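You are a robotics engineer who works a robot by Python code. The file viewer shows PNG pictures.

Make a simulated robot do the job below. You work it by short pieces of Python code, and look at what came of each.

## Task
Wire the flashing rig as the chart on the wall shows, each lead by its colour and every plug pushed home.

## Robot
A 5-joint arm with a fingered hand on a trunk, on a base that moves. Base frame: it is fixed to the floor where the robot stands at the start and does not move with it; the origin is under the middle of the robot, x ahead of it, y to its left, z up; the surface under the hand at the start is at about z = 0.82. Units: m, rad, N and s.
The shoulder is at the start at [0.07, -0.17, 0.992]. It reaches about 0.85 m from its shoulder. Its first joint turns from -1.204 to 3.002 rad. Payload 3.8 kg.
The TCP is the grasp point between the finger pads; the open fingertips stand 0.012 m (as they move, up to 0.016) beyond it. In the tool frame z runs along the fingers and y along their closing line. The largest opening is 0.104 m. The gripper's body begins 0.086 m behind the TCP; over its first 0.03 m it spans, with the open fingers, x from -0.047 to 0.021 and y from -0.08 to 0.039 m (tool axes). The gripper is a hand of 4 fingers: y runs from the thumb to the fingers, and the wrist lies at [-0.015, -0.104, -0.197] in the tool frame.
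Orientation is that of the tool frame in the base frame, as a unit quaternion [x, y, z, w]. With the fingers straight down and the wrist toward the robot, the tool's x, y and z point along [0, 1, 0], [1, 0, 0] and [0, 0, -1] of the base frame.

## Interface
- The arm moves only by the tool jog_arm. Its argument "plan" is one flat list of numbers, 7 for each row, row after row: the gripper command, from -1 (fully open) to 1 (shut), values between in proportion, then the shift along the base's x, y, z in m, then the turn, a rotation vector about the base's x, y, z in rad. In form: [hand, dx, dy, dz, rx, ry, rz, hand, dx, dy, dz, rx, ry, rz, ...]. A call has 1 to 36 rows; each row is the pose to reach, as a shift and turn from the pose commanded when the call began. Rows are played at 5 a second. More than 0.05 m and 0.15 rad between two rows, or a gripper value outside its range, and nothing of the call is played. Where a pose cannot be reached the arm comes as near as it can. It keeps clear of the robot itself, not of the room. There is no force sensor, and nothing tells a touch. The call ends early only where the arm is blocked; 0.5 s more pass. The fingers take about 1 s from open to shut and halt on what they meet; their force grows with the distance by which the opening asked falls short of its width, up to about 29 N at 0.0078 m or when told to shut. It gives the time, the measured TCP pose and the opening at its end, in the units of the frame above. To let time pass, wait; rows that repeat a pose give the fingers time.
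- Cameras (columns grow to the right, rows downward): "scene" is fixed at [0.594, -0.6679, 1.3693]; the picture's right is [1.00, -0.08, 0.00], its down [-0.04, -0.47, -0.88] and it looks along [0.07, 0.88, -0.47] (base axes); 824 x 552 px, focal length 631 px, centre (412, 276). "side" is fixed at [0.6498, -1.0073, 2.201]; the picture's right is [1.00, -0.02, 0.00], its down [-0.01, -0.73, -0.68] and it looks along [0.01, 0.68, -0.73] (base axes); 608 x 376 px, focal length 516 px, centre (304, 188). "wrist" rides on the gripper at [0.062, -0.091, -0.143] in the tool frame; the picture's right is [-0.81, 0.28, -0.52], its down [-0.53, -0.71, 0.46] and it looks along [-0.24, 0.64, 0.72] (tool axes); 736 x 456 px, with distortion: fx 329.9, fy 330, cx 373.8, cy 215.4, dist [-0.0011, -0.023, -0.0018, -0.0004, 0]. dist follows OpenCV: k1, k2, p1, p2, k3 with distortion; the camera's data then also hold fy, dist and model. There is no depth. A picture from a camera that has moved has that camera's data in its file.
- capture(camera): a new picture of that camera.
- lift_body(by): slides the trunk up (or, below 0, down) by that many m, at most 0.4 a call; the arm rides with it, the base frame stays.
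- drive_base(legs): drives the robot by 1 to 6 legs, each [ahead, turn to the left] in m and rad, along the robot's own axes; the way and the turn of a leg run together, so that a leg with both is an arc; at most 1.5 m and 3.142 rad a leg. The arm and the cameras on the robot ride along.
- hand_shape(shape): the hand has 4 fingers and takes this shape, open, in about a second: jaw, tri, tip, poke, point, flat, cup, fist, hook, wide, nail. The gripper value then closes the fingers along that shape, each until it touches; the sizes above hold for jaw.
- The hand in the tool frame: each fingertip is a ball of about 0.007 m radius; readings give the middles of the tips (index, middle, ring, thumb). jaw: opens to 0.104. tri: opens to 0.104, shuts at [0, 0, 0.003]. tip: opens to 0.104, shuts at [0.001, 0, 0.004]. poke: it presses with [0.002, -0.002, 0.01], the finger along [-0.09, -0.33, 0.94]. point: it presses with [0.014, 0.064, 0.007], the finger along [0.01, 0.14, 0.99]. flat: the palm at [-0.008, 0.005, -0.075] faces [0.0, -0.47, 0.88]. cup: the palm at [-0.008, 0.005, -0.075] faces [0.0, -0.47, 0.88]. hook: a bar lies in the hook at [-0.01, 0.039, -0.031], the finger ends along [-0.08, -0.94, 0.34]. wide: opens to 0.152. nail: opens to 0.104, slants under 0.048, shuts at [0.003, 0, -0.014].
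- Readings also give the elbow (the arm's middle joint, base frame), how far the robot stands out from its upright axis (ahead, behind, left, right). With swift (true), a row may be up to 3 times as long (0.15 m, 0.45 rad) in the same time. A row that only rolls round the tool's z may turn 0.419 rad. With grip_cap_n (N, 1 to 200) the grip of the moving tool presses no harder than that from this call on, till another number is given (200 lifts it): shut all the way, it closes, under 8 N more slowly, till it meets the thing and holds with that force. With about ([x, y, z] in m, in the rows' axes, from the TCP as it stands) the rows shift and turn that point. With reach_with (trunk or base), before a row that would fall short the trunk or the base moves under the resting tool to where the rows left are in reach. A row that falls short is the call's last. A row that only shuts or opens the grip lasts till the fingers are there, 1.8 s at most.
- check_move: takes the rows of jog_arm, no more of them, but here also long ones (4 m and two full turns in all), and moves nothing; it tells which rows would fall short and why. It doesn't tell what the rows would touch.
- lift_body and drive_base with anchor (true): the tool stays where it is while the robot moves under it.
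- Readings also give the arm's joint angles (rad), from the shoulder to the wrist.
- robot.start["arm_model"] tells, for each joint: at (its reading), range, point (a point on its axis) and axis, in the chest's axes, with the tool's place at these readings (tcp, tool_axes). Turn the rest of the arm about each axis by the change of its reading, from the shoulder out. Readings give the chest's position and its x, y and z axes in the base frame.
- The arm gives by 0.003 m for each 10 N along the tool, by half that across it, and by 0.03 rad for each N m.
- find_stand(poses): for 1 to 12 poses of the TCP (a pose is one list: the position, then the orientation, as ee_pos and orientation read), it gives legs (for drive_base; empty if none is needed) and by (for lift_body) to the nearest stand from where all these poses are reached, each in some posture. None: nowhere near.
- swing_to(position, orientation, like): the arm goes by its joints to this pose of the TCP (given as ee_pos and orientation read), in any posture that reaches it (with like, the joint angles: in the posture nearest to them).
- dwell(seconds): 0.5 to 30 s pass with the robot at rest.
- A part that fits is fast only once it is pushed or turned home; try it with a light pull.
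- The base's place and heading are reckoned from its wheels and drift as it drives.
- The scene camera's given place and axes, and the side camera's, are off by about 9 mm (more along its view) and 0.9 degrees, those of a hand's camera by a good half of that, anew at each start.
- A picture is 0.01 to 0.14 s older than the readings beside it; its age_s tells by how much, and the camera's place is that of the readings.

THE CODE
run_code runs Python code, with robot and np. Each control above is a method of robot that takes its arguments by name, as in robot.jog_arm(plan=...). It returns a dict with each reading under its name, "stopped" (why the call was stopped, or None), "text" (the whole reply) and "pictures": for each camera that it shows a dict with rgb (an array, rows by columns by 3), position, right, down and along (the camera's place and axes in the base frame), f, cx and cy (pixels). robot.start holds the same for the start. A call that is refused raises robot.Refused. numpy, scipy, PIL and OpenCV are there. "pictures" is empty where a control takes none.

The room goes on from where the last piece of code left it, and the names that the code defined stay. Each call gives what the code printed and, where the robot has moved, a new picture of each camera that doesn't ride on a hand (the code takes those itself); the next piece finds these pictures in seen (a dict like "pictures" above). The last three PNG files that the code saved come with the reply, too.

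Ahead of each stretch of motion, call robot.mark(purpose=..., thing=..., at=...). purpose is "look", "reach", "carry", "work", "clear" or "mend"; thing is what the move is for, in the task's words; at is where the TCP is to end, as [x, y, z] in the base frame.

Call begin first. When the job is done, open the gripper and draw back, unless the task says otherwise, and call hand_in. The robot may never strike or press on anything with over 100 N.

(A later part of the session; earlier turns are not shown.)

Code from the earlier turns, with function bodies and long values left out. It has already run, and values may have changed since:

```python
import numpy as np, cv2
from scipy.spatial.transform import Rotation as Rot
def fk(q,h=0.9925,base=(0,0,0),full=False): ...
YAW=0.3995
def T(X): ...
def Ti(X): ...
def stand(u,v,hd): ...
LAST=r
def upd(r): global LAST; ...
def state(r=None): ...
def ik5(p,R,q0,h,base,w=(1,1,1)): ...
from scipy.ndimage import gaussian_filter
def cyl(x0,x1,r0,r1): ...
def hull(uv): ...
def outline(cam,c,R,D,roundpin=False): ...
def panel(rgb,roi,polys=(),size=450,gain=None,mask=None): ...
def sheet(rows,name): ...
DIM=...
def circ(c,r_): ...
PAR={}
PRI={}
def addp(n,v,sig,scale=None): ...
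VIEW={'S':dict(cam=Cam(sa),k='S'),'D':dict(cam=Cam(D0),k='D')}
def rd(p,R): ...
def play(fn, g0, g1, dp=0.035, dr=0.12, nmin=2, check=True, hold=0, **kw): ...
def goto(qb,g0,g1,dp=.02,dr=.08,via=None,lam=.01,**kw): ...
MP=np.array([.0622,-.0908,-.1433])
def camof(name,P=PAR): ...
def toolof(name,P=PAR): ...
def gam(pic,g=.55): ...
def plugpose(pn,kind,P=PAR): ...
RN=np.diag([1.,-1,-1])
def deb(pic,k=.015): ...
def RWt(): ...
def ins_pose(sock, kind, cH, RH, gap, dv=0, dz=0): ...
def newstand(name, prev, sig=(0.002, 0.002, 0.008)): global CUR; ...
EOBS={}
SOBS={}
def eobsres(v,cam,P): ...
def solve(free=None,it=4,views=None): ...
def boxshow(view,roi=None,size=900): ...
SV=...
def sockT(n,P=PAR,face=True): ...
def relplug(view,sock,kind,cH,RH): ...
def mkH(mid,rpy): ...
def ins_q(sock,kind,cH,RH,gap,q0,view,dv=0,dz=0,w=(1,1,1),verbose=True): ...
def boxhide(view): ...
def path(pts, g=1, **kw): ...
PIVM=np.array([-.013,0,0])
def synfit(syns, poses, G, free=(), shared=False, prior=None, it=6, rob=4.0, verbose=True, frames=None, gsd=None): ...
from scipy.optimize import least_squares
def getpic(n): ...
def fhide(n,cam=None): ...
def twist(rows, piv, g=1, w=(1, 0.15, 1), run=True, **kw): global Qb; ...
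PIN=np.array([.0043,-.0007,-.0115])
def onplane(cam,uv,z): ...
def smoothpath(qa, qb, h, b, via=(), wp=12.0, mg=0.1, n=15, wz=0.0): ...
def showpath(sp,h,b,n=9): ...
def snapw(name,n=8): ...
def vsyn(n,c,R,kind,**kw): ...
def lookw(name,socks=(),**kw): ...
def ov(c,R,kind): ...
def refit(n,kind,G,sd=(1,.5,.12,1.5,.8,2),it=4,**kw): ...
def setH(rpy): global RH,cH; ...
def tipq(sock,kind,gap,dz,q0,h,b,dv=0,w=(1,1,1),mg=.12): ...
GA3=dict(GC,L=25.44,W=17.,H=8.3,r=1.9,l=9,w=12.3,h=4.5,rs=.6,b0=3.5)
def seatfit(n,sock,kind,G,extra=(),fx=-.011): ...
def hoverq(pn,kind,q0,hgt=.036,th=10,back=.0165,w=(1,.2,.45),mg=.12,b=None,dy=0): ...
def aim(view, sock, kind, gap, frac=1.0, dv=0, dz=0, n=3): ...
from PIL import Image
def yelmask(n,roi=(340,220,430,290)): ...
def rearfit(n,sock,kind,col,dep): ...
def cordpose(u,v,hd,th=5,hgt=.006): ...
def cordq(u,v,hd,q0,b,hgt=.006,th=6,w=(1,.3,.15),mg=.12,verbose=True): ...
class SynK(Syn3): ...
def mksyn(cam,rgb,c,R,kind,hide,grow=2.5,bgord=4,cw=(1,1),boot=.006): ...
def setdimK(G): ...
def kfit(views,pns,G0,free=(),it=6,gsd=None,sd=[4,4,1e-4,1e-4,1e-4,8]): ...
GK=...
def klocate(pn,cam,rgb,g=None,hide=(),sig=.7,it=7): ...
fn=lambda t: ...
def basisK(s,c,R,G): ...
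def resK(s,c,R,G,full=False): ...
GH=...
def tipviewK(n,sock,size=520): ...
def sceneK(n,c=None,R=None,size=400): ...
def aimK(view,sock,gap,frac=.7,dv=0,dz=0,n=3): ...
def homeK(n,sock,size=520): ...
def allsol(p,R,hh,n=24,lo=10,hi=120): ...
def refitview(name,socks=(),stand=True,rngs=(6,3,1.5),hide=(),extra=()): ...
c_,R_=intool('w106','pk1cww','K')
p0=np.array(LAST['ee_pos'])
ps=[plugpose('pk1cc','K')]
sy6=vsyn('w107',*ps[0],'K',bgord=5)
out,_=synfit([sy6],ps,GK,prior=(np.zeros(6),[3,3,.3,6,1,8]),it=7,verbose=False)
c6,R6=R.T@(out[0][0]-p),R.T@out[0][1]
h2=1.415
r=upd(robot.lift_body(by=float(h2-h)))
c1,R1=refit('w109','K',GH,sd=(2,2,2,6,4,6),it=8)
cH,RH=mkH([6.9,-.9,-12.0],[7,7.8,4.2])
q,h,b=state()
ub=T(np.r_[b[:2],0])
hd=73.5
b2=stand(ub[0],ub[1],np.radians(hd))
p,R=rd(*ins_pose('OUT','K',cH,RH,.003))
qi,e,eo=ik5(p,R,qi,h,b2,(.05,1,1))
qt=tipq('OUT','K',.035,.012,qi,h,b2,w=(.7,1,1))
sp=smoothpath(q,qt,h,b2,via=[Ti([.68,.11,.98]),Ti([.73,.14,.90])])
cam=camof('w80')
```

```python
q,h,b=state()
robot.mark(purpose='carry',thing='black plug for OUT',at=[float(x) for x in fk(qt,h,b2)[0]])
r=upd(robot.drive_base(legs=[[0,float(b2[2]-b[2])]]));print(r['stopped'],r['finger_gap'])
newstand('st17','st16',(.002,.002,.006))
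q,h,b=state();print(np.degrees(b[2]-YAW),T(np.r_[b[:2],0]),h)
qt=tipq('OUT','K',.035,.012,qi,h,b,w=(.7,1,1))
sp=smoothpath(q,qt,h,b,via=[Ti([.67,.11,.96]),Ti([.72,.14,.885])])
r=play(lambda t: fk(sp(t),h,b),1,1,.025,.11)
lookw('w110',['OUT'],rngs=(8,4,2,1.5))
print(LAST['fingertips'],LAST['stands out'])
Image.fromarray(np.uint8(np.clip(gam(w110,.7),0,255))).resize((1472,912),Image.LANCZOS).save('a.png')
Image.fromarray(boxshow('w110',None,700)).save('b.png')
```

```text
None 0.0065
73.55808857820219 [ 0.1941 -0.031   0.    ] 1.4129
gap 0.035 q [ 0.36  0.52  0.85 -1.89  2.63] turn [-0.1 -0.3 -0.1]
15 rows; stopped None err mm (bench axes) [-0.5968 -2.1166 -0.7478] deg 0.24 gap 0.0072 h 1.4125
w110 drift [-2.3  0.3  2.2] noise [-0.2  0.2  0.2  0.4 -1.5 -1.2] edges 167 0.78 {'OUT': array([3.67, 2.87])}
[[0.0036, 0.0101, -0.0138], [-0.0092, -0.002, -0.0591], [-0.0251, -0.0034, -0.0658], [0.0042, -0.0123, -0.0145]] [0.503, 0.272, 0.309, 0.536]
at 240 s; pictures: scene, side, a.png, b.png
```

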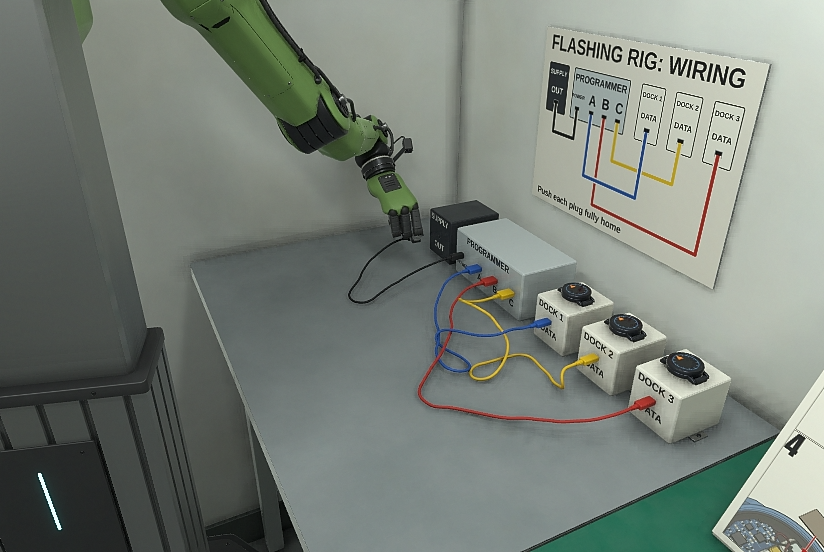

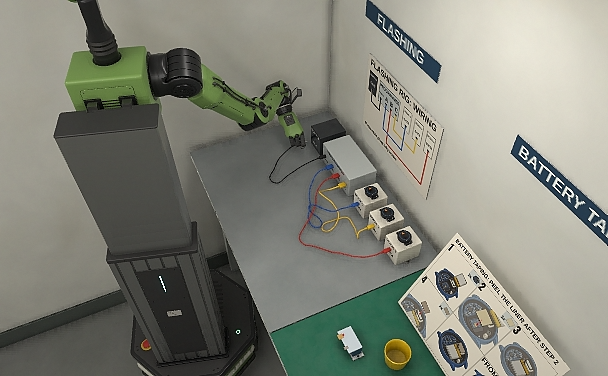

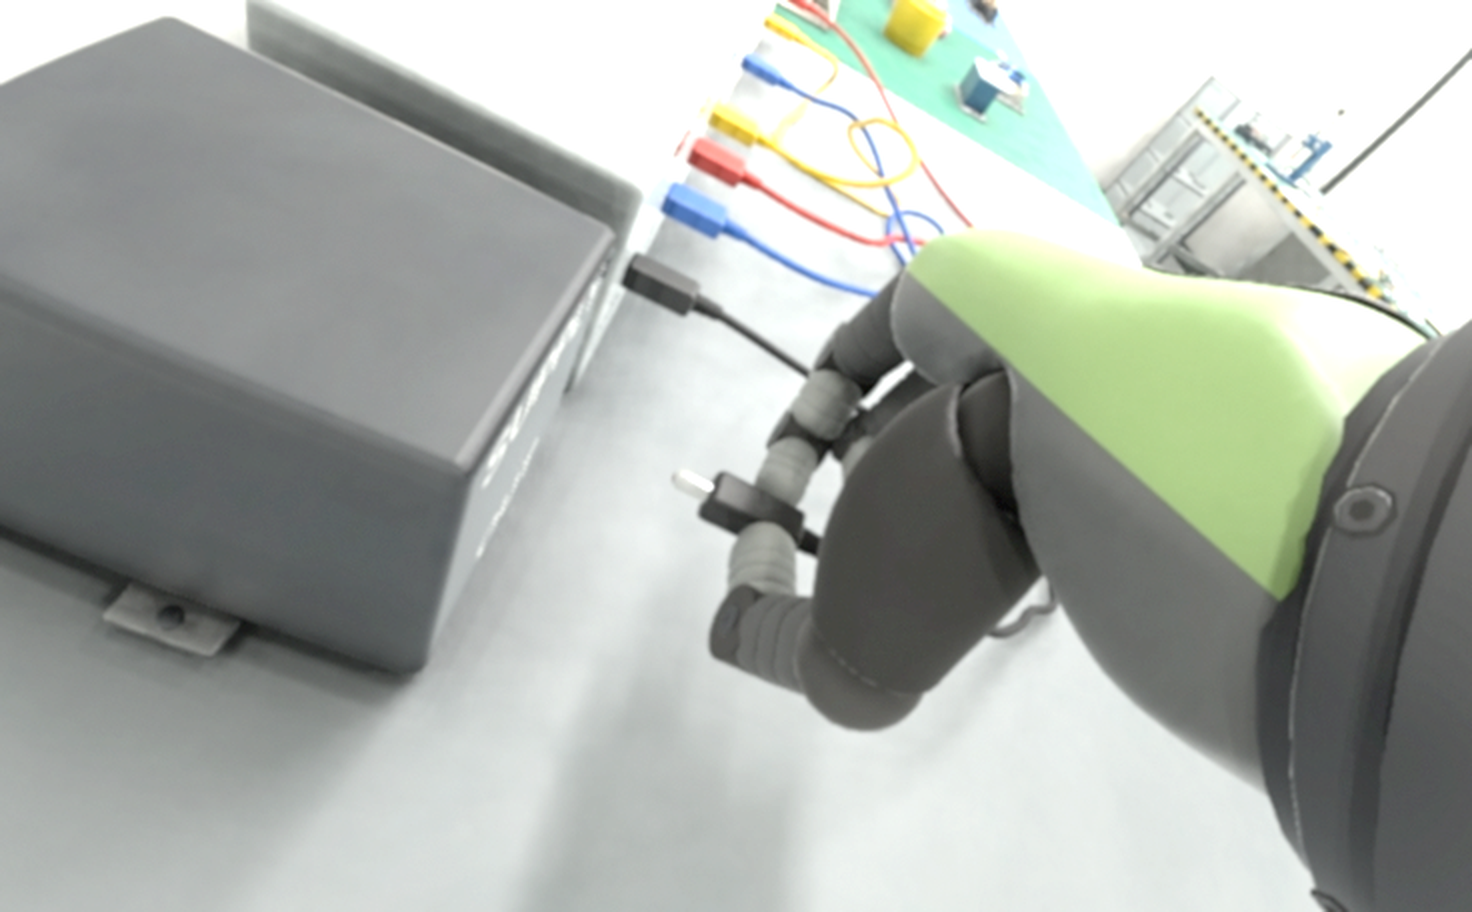

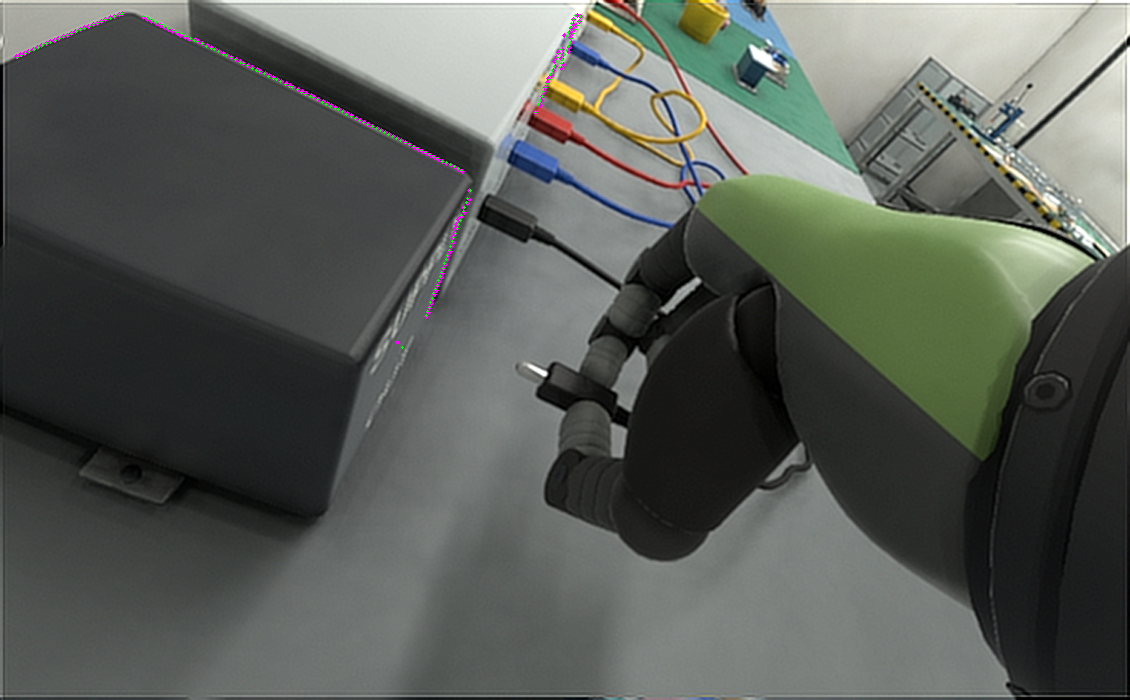

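```python
SOBS['w110']={};refitview('w110',[],rngs=(4,2,1.5,1.2))
def plugcheck(n,size=330):
    cam=camof(n);Q=RWt();out=[];im=gam(deb(getpic(n)),.7)
    for s_,k in (('POWER','K'),('A','A'),('B','A')):
        c=Q@(sockT(s_)+[.0003,0,0]);D=DIM[k];uv=cam(c-Q[:,0]*.014)[0];bt=c+cyl(-D[0],-D[0]-.0095,.0033,.0027)@Q.T
        out.append(panel(im,np.r_[uv-[30,24],uv+[30,24]].round().astype(int),outline(cam,c,Q,D,False)[:1]+[hull(cam(bt))],size))
    return out
c1,R1=refit('w110','K',GH,sd=(1.5,1,.3,5,4,6),it=8)
c2,R2=refit('w110','K',GH,sd=(1.5,1.5,2,5,4,6),it=8)
relplug('w110','OUT','K',c1,R1)
cam=camof('w110');Q=RWt();c=sockT('OUT');uv=cam(Q@c)[0];ci=[cam((c+np.array([[0,r_*np.cos(t),r_*np.sin(t)] for t in np.linspace(0,6.28,24)]))@Q.T) for r_ in (.0042,)]
p,R=toolof('w110')
sheet([[boxshow('w110',[190,90,340,350],520),panel(gam(deb(w110),.6),np.r_[uv-22,uv+23].round().astype(int),ci,520),panel(gam(deb(w110),.6),[310,205,418,300],ov(c1,R1,'K'),520)],plugcheck('w110'),sceneK('w110',p+R@c1,R@R1)],'a.png')
```

```text
w110 drift [-2.6  0.6  1.7] noise [-0.2  0.2  0.1  0.6 -1.8 -1.4] edges 168 0.72 {}
mid [  7.55  -0.85 -12.14] tip [29.79 -1.27 -9.35] rpy [7.8 7.2 0.6] sd [0.08 0.13 0.18 1.18 0.42 0.38] rms 1.53
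mid [  7.58  -0.91 -12.23] tip [29.83 -1.34 -9.46] rpy [7.6 7.2 0.6] sd [0.1  0.17 0.23 1.21 0.43 0.39] rms 1.55
w110 tip - socket (u,v,z) mm [-35.51  -1.35  12.16] roll,pitch,yaw [ 0.8 -1.1 -3.9]
at 240 s; pictures: a.png
```

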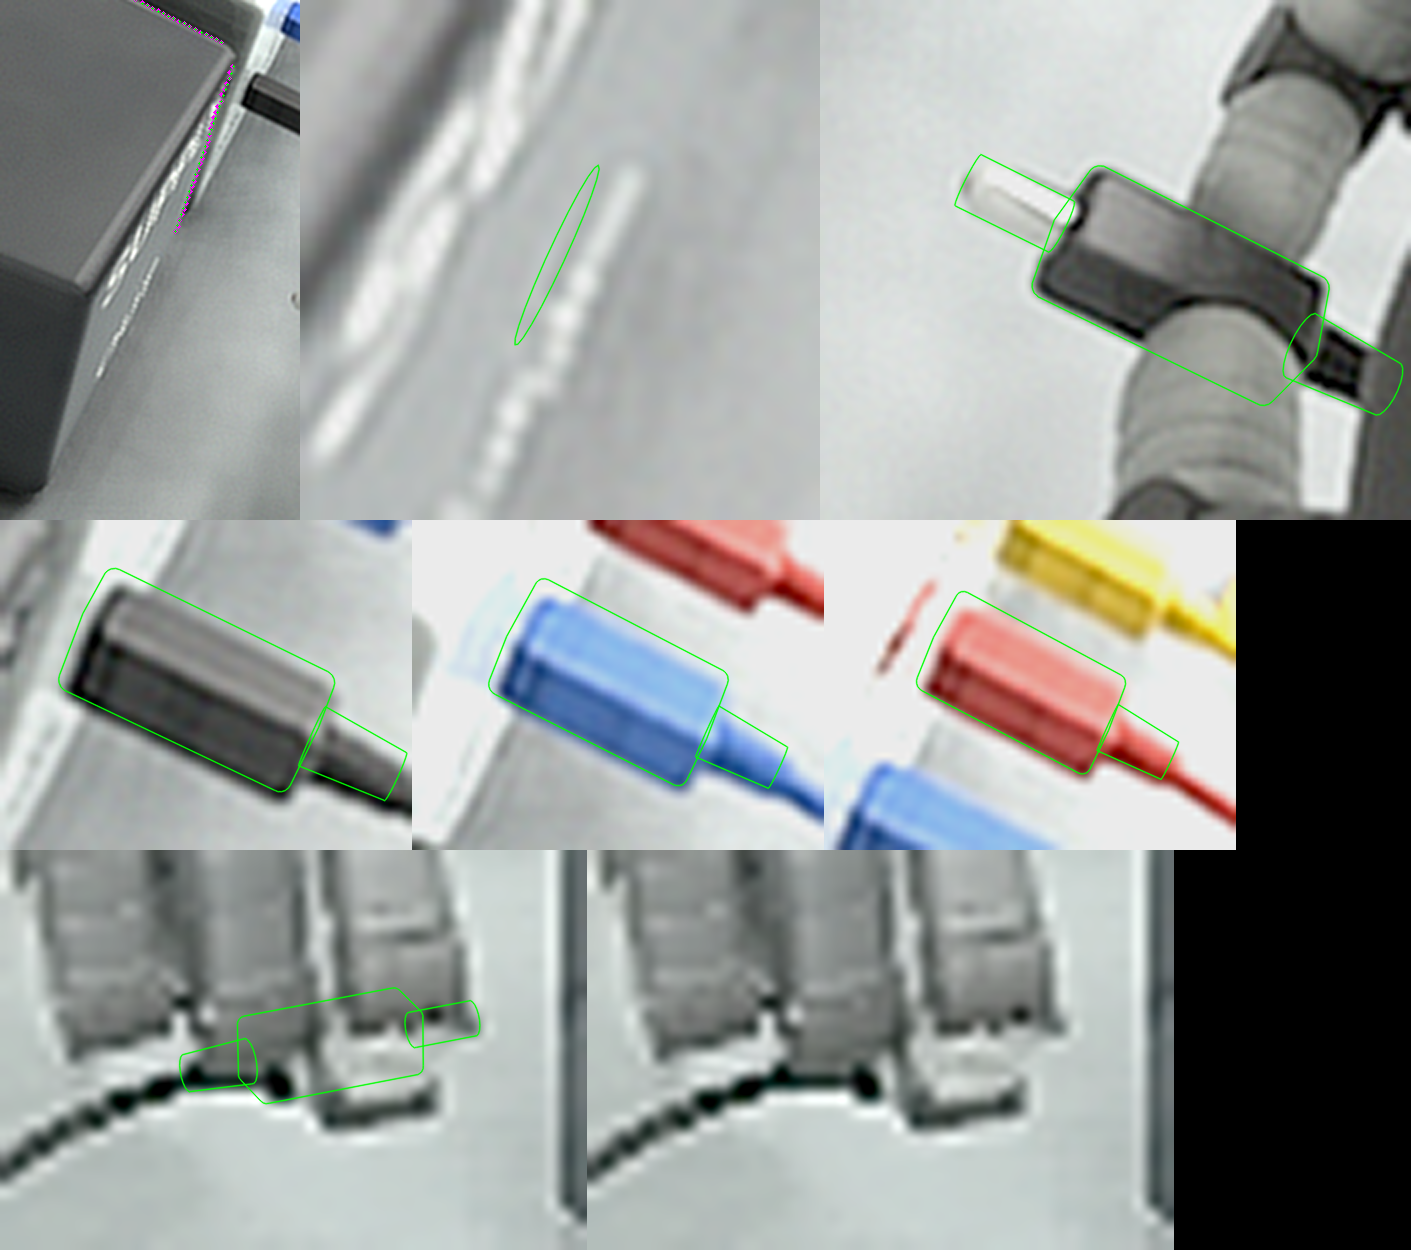

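```python
print(PRI['Bsup'],PRI['nw110'],PRI['st17'])
def plugmark(n,sock,kind,G,hidefront=False):
    cam=camof(n);Q=RWt();c=Q@(sockT(sock)+[.0001,0,0]);rgb=getpic(n)['rgb'];D=DIM[kind];ry=c-cam.o;ry/=np.linalg.norm(ry);e1=Q[:,0]-ry*(ry@Q[:,0]);e1/=np.linalg.norm(e1);e2=np.cross(ry,e1)
    front=hull(cam(c+np.array([[x,y,z] for x in (-.003,.02) for y in (-.02,.02) for z in (-.015,.015)])@Q.T))
    hide=fhide(n)+boxhide(n)*hidefront
    sy=mksyn(cam,rgb,c,Q,kind,hide,bgord=3,**({} if kind=='K' else dict(cw=(.5,1))));G=dict(G,l=.01)
    m=np.zeros(sy.hw,np.uint8);ol=np.concatenate(outline(cam,c,Q,D,False)+[cam(c+cyl(-D[0],-D[0]-.006,.0033,.0029)@Q.T)]);ol2=np.concatenate(outline(cam,c,Q,D,kind=='K')+[cam(c+cyl(-D[0],-D[0]-.006,.0033,.0029)@Q.T)]);r0=np.floor(ol2.min(0))-10
    V,U=np.mgrid[:sy.hw[0],:sy.hw[1]];t=cam(c)[0]-cam(c-Q[:,0]*.02)[0];t/=np.linalg.norm(t);al=(np.c_[U.ravel(),V.ravel()]+r0-cam(c-Q[:,0]*.004)[0])@t
    sy.m=sy.m&(al<0);sy.w=np.ones(sy.m.sum())
    un=lambda x: (c+(e1*x[0]+e2*x[1])*1e-3,Rot.from_rotvec(ry*np.radians(x[2])).as_matrix()@Q@Rot.from_rotvec([np.radians(x[3]),0,0]).as_matrix())
    f=lambda x: np.r_[sy.res(*un(x),G).ravel()/8,x[2]/2,x[3]/3]
    x=np.zeros(4)
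    for _ in range(7): J=np.stack([(f(x+v)-f(x-v))/2/v.sum() for v in np.diag([.1,.1,.3,.6])],1);x=x-np.linalg.lstsq(J,f(x),rcond=None)[0]
    print(n,sock,'along, across mm',x[:2].round(2),'turn, roll',x[2:].round(1),'px',(cam(un(x)[0])[0]-cam(c)[0]).round(2),'e2',T(e2).round(2));return cam(un(x)[0])[0]-cam(c)[0]+cam(Q@sockT(sock))[0]
PM={}
for n in ('w98','w104','w110'):
    for s_,k,G in (('POWER','K',GH),('A','A',GA3),('B','A',GA3)):
        if n=='w98' and s_=='POWER': continue
        try: PM[n,s_]=plugmark(n,s_,k,G)
        except Exception as e: print(n,s_,e)
```

```text
(array([0.1492, 0.0837, 0.1085, 0.087 ]), array([0.03, 0.03, 0.03, 0.03])) (array([0., 0., 0., 0., 0., 0.]), array([0.0006, 0.0006, 0.0006, 0.0015, 0.0015, 0.0015])) (array([-0.0001, -0.002 ,  0.0042]), array([0.002, 0.002, 0.006]))
w98 A along, across mm [-0.88 -0.24] turn, roll [-0.3  1.9] px [1.11 0.93] e2 [-0.   -0.7   0.72]
w98 B along, across mm [-1.25 -0.05] turn, roll [0.3 1.1] px [1.51 0.79] e2 [-0.   -0.59  0.81]
w104 POWER along, across mm [-0.55  0.12] turn, roll [1.1 5.3] px [0.97 0.24] e2 [-0.   -0.88  0.47]
w104 A along, across mm [-1.18 -0.12] turn, roll [-0.4  1.4] px [1.48 0.87] e2 [-0.   -0.75  0.66]
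w104 B along, across mm [-1.57 -0.21] turn, roll [-0.2 -0.6] px [1.72 1.06] e2 [-0.   -0.65  0.76]
w110 POWER along, across mm [-1.53 -0.69] turn, roll [1.  2.4] px [1.67 1.92] e2 [-0.   -0.57  0.82]
w110 A along, across mm [-2.03 -0.78] turn, roll [0.5 2.1] px [1.89 2.08] e2 [-0.   -0.47  0.88]
w110 B along, across mm [-2.07 -1.04] turn, roll [0.1 1.7] px [1.57 2.18] e2 [-0.   -0.41  0.91]
at 240 s; pictures: none, as the robot has not moved
```

```python
def ringfit(n,sock='OUT'):
    cam=camof(n);Q=RWt();c=sockT(sock);uv=cam(Q@c)[0];A=np.stack([cam(Q@(c+d))[0]-uv for d in ([0,.001,0],[0,0,.001])],1);Ai=np.linalg.inv(A)
    r_=int(np.ceil(np.abs(A).sum(1).max()*4.6))+2;x0,y0=np.round(uv).astype(int)-r_;I=getpic(n)['rgb'][y0:y0+2*r_+1,x0:x0+2*r_+1].astype(float).mean(2);ss=5
    V,U=np.mgrid[:I.shape[0]*ss,:I.shape[1]*ss];P=np.stack([(U+.5)/ss-.5+x0,(V+.5)/ss-.5+y0],-1);V1,U1=np.mgrid[:I.shape[0],:I.shape[1]]
    rho=np.linalg.norm((np.stack([U1+x0,V1+y0],-1)-uv)@Ai.T,axis=-1);m=cv2.dilate((rho<4.6).astype(np.uint8),np.ones((3,3),np.uint8))>0
    def f(x):
        r=np.linalg.norm((P-uv-x[:2])@Ai.T,axis=-1);B=[gaussian_filter(np.clip(.5+(R_-r)/.25,0,1).reshape(I.shape[0],ss,I.shape[1],ss).mean((1,3)),.9)[m] for R_ in (x[2],x[3])]
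        B=np.stack(B+[np.ones(m.sum()),U1[m],V1[m]],1);return B@np.linalg.lstsq(B,I[m],rcond=None)[0]-I[m]
    x=least_squares(f,[0,0,2.9,4.1],diff_step=None,x_scale=1,jac='3-point').x;print(n,'ring offset px',x[:2].round(2),'in mm (v,z)',(Ai@x[:2]).round(2),'radii',x[2:].round(2));return uv+x[:2]
PAR0={k:v.copy() for k,v in PAR.items()}
for n in ('w90','w98','w105'): SOBS[n]['OUT']=ringfit(n);SV[n]=list(SOBS[n])
Q=RWt();cam=camof('w110')
SOBS['w110']={s_:PM['w110',s_]-(cam(Q@(sockT(s_)+[a*1e-3,0,-.0001]))[0]-cam(Q@sockT(s_))[0]) for s_,a in (('POWER',-.55),('A',-1.),('B',-1.4))};SV['w110']=list(SOBS['w110'])
addp('vOUT',np.array([PAR['Bsup'][0]]),[.001]);PRI['Bsup']=(PAR['Bsup'].copy(),np.array([.001,.001,.001,.001]))
vs=['w90','w94','w98','w99','w100','w101','w102','w103','w104','w105','w110']
SD=solve(['Bsup','vOUT','st13','st15','st16','st17']+['n'+v for v in vs],4,vs)
for k in ('Bsup','vOUT','st15','st17','nw110'): print(k,(PAR0.get(k,PAR0['Bsup'][:1])*1e3).round(2),(PAR[k]*1e3).round(2),(SD[k]*1e3).round(2))
for n in ('w90','w98','w105','w110'): print(n,{s_:(camof(n)(Q@sockT(s_))[0]-uv).round(2) for s_,uv in SOBS[n].items()})
relplug('w110','OUT','K',c1,R1)
for n in ('w100','w101'): relplug(n,'POWER','K',*mkH([7.73,-1.49,-11.56],[9.6,8.7,1.4]))
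cam=camof('w110');e=eobsres('w110',cam,PAR);i=0
for o in EOBS['w110']: k=len(o['t']);print(o['n'],o['ax'],o['sg'],k,e[i:i+k].mean().round(2),e[i:i+k].std().round(2));i+=k
```

```text
w90 ring offset px [-0.4   0.05] in mm (v,z) [ 0.32 -0.  ] radii [2.71 4.16]
w98 ring offset px [-0.26  0.92] in mm (v,z) [ 0.26 -0.36] radii [3.1  4.01]
w105 ring offset px [0.04 0.08] in mm (v,z) [-0.06 -0.04] radii [2.82 4.06]
Bsup [144.7   83.11 108.73  88.04] [144.68  83.8  108.31  88.35] [0.1  0.16 0.5  0.1 ]
vOUT [144.7] [144.72] [0.08]
st15 [-0.43 -1.38  2.63] [-0.65 -2.13  3.37] [0.29 0.38 0.58]
st17 [-2.55  0.57  1.68] [-1.91 -0.41  1.67] [0.78 0.93 1.44]
nw110 [-0.22  0.23  0.13  0.58 -1.78 -1.36] [-0.16  0.14  0.   -1.58 -2.05 -0.97] [0.58 0.58 0.42 0.97 1.23 1.35]
w90 {'OUT': array([ 0.2, -0. ]), 'POWER': array([-0.05, -0.05])}
w98 {'POWER': array([-0.39,  0.36]), 'OUT': array([-0.16, -0.16])}
w105 {'OUT': array([-0.28, -0.08])}
w110 {'POWER': array([-1.12, -0.35]), 'A': array([-0.91, -0.44]), 'B': array([-0.3 , -0.44])}
w110 tip - socket (u,v,z) mm [-35.28  -2.58  12.01] roll,pitch,yaw [ 0.7 -1.1 -3.9]
w100 tip - socket (u,v,z) mm [-2.24 -0.06  1.16] roll,pitch,yaw [ 3.5  0.1 -1. ]
w101 tip - socket (u,v,z) mm [ 4.24 -0.15  0.95] roll,pitch,yaw [ 3.8 -0.  -1.1]
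sup 0 (-1, 1) 78 -0.07 0.38
sup 1 (1, 1) 26 0.01 0.09
sup 2 (-1, -1) 30 0.44 0.91
pr 2 (-1, -1) 21 0.19 1.12
d1 2 (-1, -1) 13 0.87 1.35
at 240 s; pictures: none, as the robot has not moved
```

```python
cH,RH=c1,R1;setH([7.7,7.3,1.4])
qa=ins_q('OUT','K',cH,RH,.006,qi,'w110',w=(.05,1,1))
q,h,b=state()
robot.mark(purpose='carry',thing='black plug for OUT',at=[float(x) for x in fk(qa,h,b)[0]])
r=goto(qa,1,1,dp=.011,dr=.06)
lookw('w111',[],stand=False,rngs=(4,2,1.5))
print(LAST['fingertips'],LAST['finger_gap'],LAST['chest position'])
cH,RH=refit('w111','K',GH,sd=(1,.7,.12,3,1.5,4),it=6,box=True)
relplug('w111','OUT','K',cH,RH)
sheet([tipviewK('w111','OUT'),sceneK('w111'),plugcheck('w111')],'a.png')
Image.fromarray(boxshow('w111',None,700)).save('b.png')
```

```text
gap 0.006 q [ 0.4164  0.5438  0.6999 -1.7288  2.5365] pos err 0.0 turn left [ 3.63 -0.    0.  ] margin 0.28
5 rows; stopped None err mm (bench axes) [-2.4964  1.1178 -0.8425] deg 0.34 gap 0.0072 h 1.4125
w111 drift [-1.9 -0.4  1.7] noise [ 0.4 -0.   0.3  1.3  0.   3.8] edges 265 0.59 {}
[[0.0036, 0.0101, -0.0138], [-0.0092, -0.002, -0.0591], [-0.0251, -0.0034, -0.0658], [0.0042, -0.0123, -0.0145]] 0.0072 [0.193, 0.0452, 1.4125]
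mid [  7.54  -0.88 -12.17] tip [29.79 -1.32 -9.42] rpy [8.  7.1 0.6] sd [0.06 0.08 0.11 1.32 0.41 0.38] rms 1.78
w111 tip - socket (u,v,z) mm [-5.97 -0.12  0.16] roll,pitch,yaw [ 4.2 -0.3 -0.2]
at 242 s; pictures: scene, side, a.png, b.png
```

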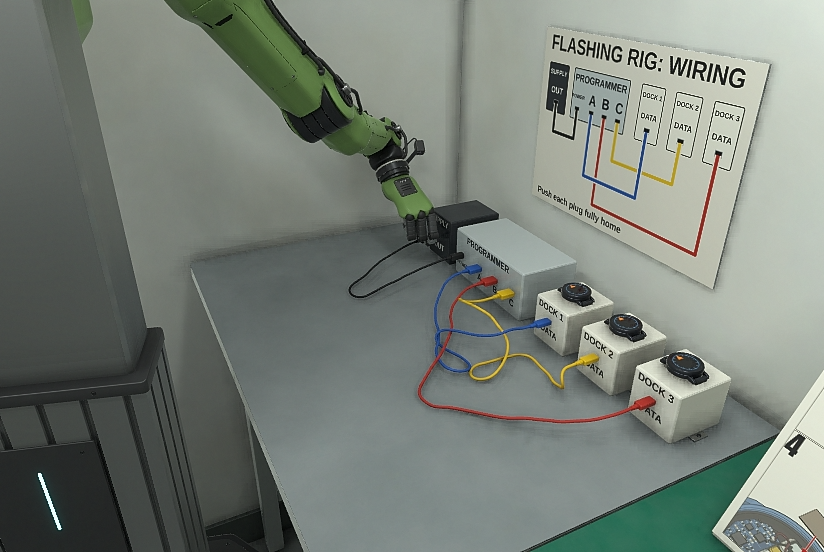

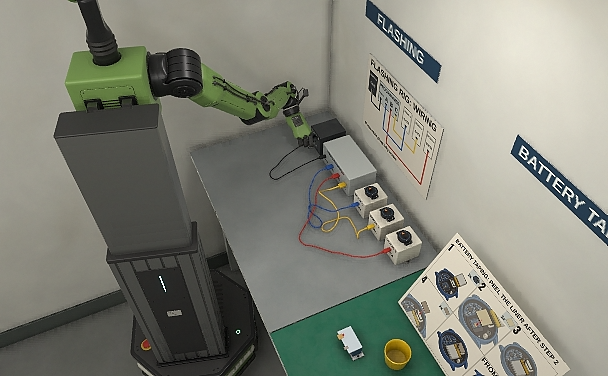

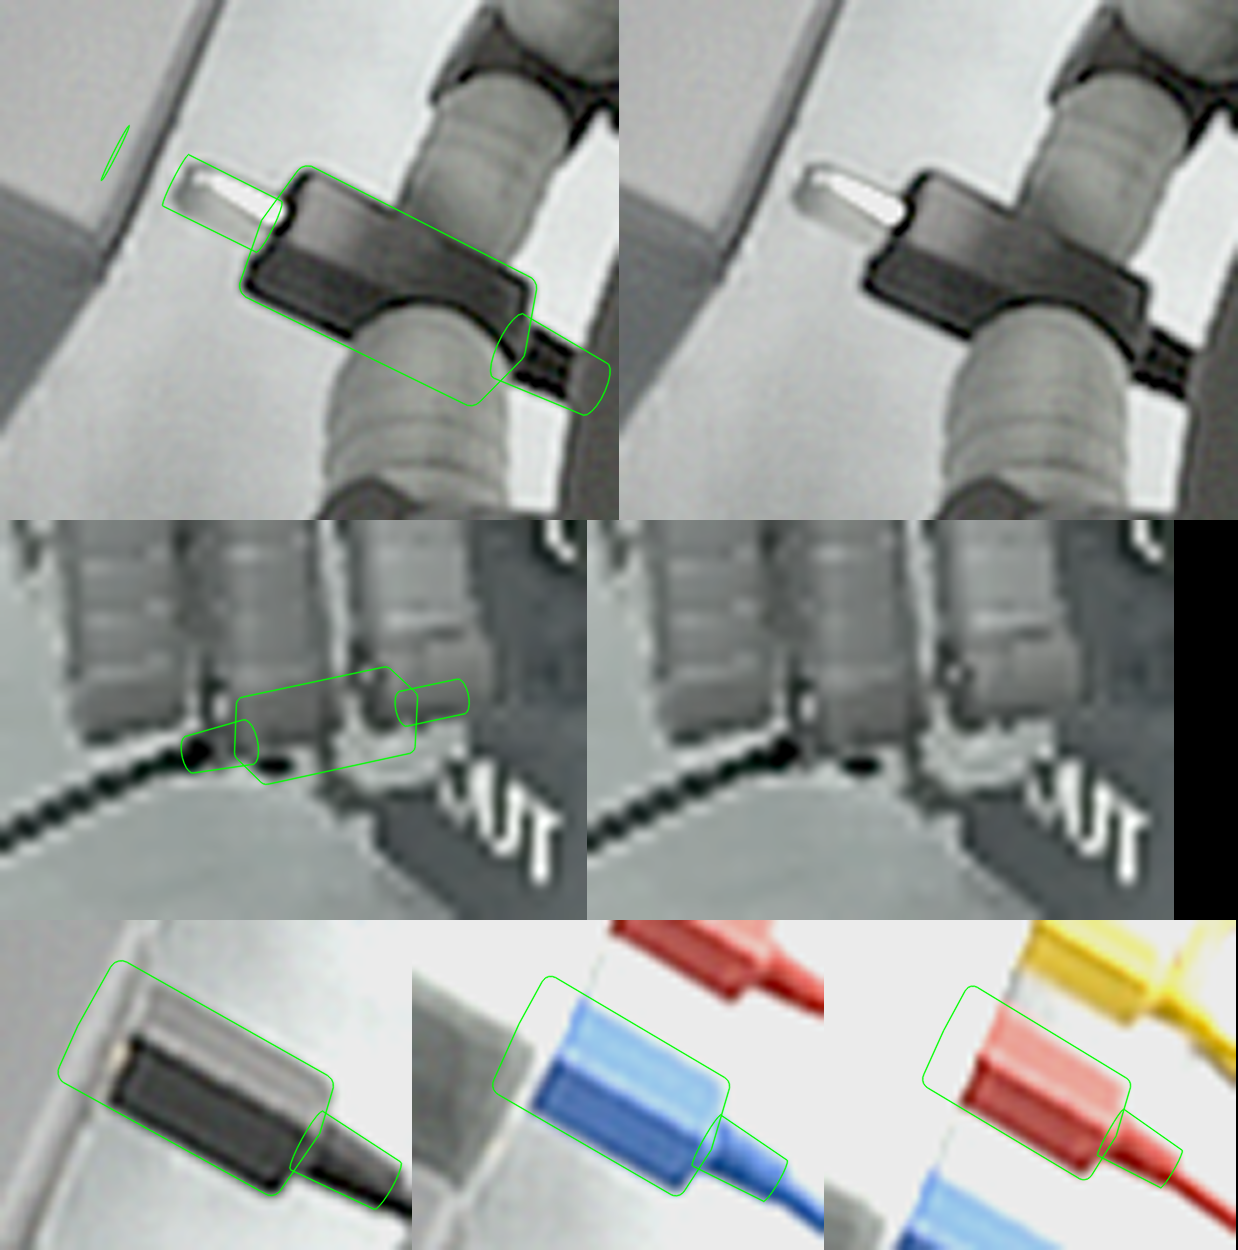

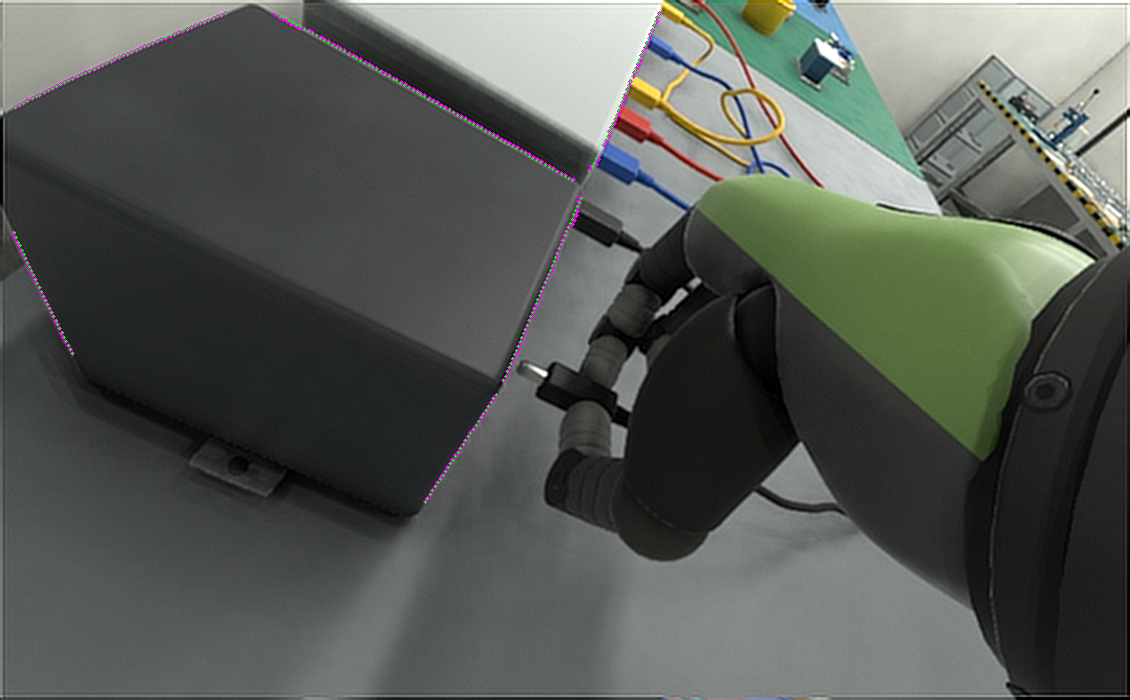

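```python
q,h,b=state()
robot.mark(purpose='work',thing='black plug for OUT',at=[float(x) for x in fk(q,h,b)[0]+RWt()@[.018,0,0]])
path([(2.5,.1,-.1),(5,.1,-.1),(7,.1,-.1),(9,.1,-.1),(11,.2,-.2)])
lookw('w112',[],stand=False,rngs=(4,2,1.5))
print(LAST['fingertips'],LAST['finger_gap'])
relplug('w112','OUT','K',cH,RH)
c5,R5=refit('w112','K',GH,box=True,sd=(3,1,.3,3,3,4),it=7);relplug('w112','OUT','K',c5,R5)
print(T(np.array(LAST['ee_pos'])-np.array(VIEW['w111']['rd']['ee_pos']))*1e3)
sheet([tipviewK('w112','OUT'),sceneK('w112')],'a.png')
```

```text
w112 drift [-1.9 -0.4  1.7] noise [-0.  -0.2  0.3 -1.8  0.5  4.4] edges 262 0.81 {}
[[0.0081, 0.0095, -0.0131], [-0.0092, -0.002, -0.0591], [-0.0251, -0.0034, -0.0658], [0.0035, -0.011, -0.0152]] 0.006
w112 tip - socket (u,v,z) mm [ 3.05 -1.32  0.28] roll,pitch,yaw [ 4.8 -0.3 -0.3]
mid [  6.7   -0.75 -12.25] tip [28.86 -3.27 -9.87] rpy [10.8  6.7  5.9] sd [0.15 0.17 0.23 2.17 1.59 1.42] rms 1.45
w112 tip - socket (u,v,z) mm [2.11 0.67 0.5 ] roll,pitch,yaw [ 7.3 -0.6  5.1]
[10.2382 -1.7175 -0.3   ]
at 244 s; pictures: scene, side, a.png
```

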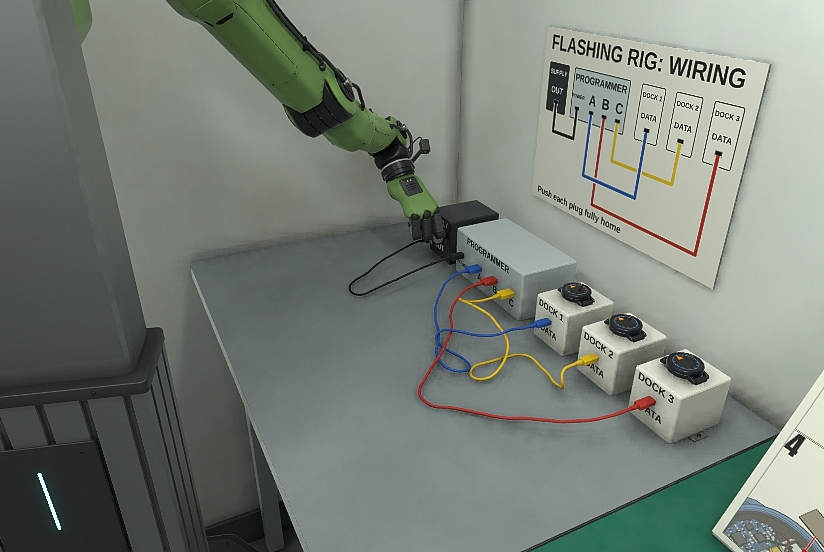

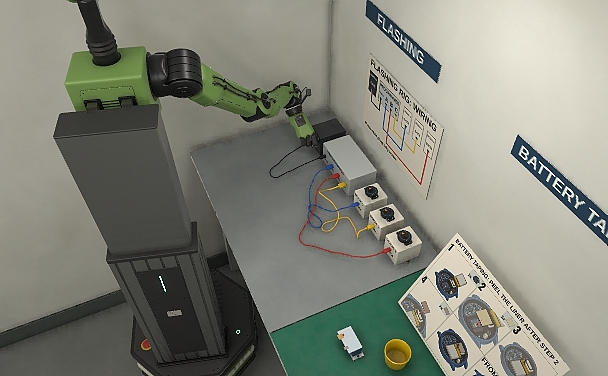

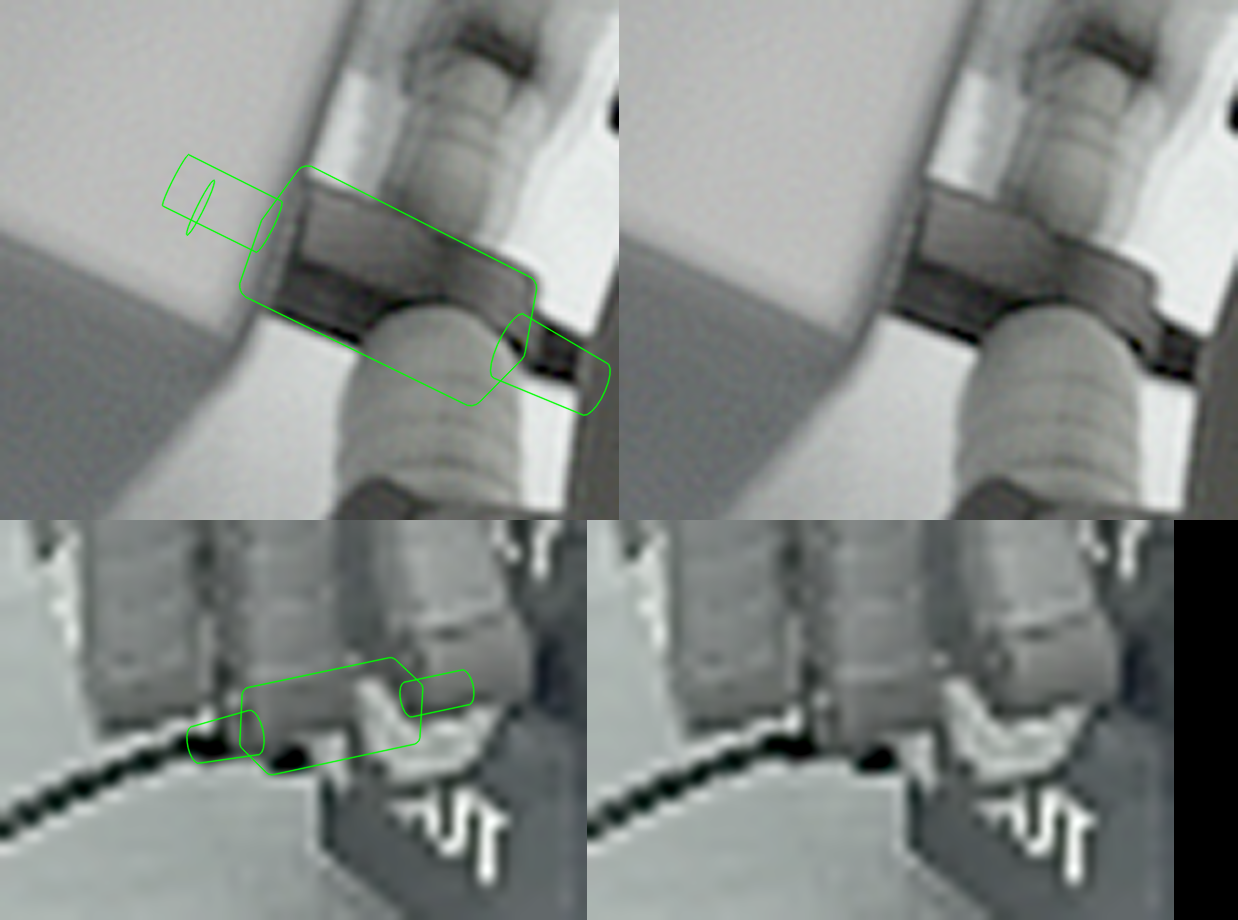

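```python
fr=[robot.capture(camera='wrist') for _ in range(4)]
print([(f_.get('t'),f_.get('fingertips',[None])[0],f_.get('finger_gap')) for f_ in fr])
sheet([[panel(gam(f_['pictures']['wrist'],.6),[315,165,435,305],[],420) for f_ in fr]],'a.png')
```

```text
[(None, None, None), (None, None, None), (None, None, None), (None, None, None)]
at 244 s; pictures: a.png
```

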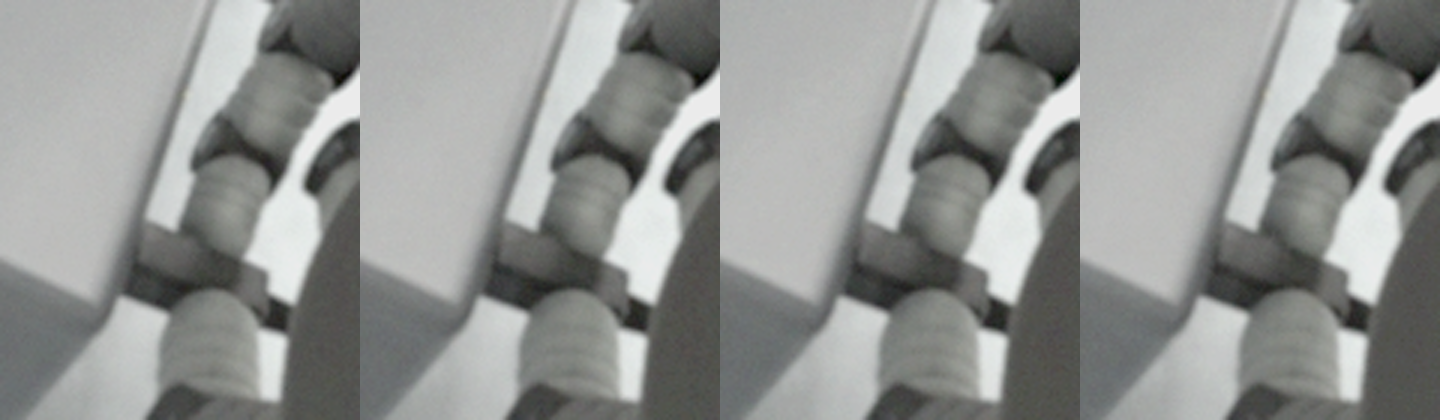

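```python
lookw('w113',[],stand=False,rngs=(4,2,1.5))
relplug('w113','OUT','K',cH,RH)
ixh=[hull(np.r_[circ(np.array([388.,236.]),13),circ(np.array([392.,220.]),15)])]
c5,R5=refit('w113','K',GH,box=True,extra=ixh,sd=(3,1.5,.3,4,3,6),it=8);relplug('w113','OUT','K',c5,R5)
cam=camof('w113');Q=RWt();D=DIM['K'];o_=[]
for pitch,yaw in ((0,0),(0,5),(0,8)):
    R=Q@Rot.from_rotvec(np.radians([0,pitch,yaw])).as_matrix()@Rot.from_rotvec([.1,0,0]).as_matrix();c=Q@(sockT('OUT')+[.002,0,0])-R[:,0]*D[3];bt=c+cyl(-D[0],-D[0]-.0095,.0033,.0027)@R.T
    o_.append(panel(gam(deb(w113),.6),[330,215,420,295],outline(cam,c,R,D,True)+[hull(cam(bt))],420))
p,Rt=toolof('w113')
sheet([o_,[panel(gam(deb(w113),.6),[330,215,420,295],ov(c5,R5,'K'),400)]+sceneK('w113',p+Rt@c5,Rt@R5)],'a.png')
```

```text
w113 drift [-1.9 -0.4  1.7] noise [ 0.8  0.1  0.4  4.3 -0.4  2.2] edges 285 0.63 {}
w113 tip - socket (u,v,z) mm [ 3.93 -1.49  0.48] roll,pitch,yaw [ 5.1 -0.5 -0.4]
mid [  6.04  -0.8  -12.33] tip [28.18 -3.22 -9.7 ] rpy [10.1  7.3  5.6] sd [0.18 0.18 0.24 2.69 1.8  1.55] rms 1.5
w113 tip - socket (u,v,z) mm [2.35 0.47 0.44] roll,pitch,yaw [ 6.8 -0.2  4.7]
at 244 s; pictures: a.png
```

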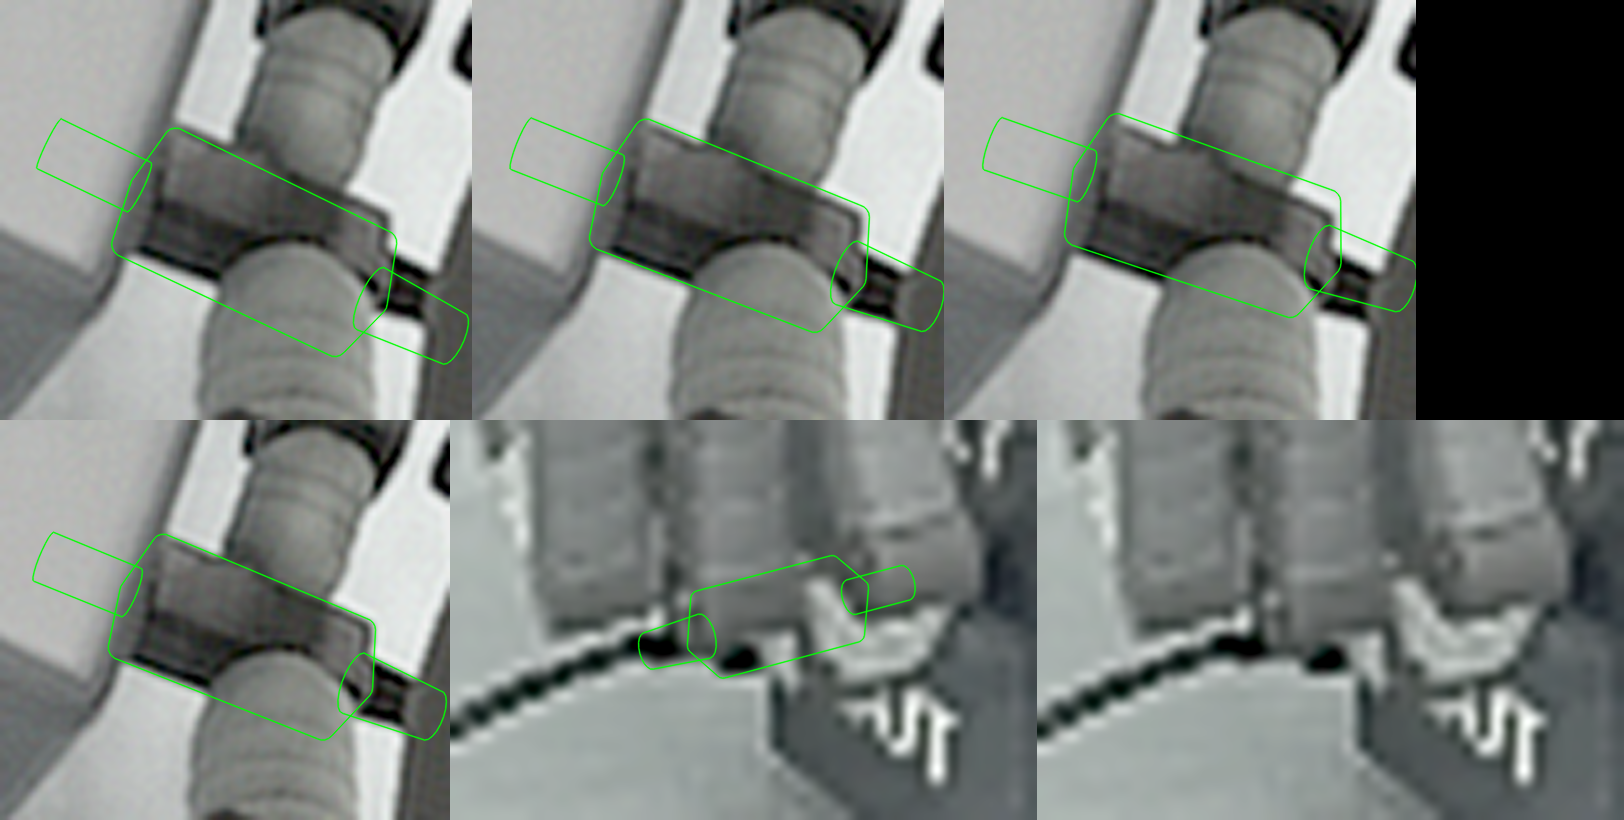

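```python
path([(0,1.,-.1),(.6,1.9,-.2),(3,2.1,-.3),(5.5,2.2,-.4),(8,2.3,-.4),(9.5,2.4,-.4)])
lookw('w114',[],stand=False,rngs=(4,2,1.5))
print(LAST['fingertips'],LAST['finger_gap'])
relplug('w114','OUT','K',c5,R5)
cH,RH=mkH([5.5,-.8,-12.2],[9,7.3,2])
c6,R6=refit('w114','K',GH,box=True,sd=(4,1,.3,3,3,4),it=8);relplug('w114','OUT','K',c6,R6)
print(T(np.array(LAST['ee_pos'])-np.array(VIEW['w111']['rd']['ee_pos']))*1e3)
sheet(homeK('w114','OUT'),'a.png')
```

```text
w114 drift [-1.9 -0.4  1.7] noise [ 0.3 -0.3  0.4  1.3 -0.   2.4] edges 254 0.64 {}
[[0.0038, 0.0092, -0.0141], [-0.0092, -0.002, -0.0591], [-0.0251, -0.0034, -0.0658], [0.0021, -0.0107, -0.0156]] 0.0062
w114 tip - socket (u,v,z) mm [ 6.44  4.16 -0.98] roll,pitch,yaw [7.7 0.4 4.9]
mid [  3.71  -0.21 -12.29] tip [25.98  0.93 -9.97] rpy [ 9.   5.7 -3.4] sd [0.27 0.23 0.25 2.67 2.13 1.87] rms 0.89
w114 tip - socket (u,v,z) mm [ 4.13  0.05 -0.83] roll,pitch,yaw [ 7.2 -1.3 -4. ]
[15.6653  2.3955 -0.1   ]
at 245 s; pictures: scene, side, a.png
```

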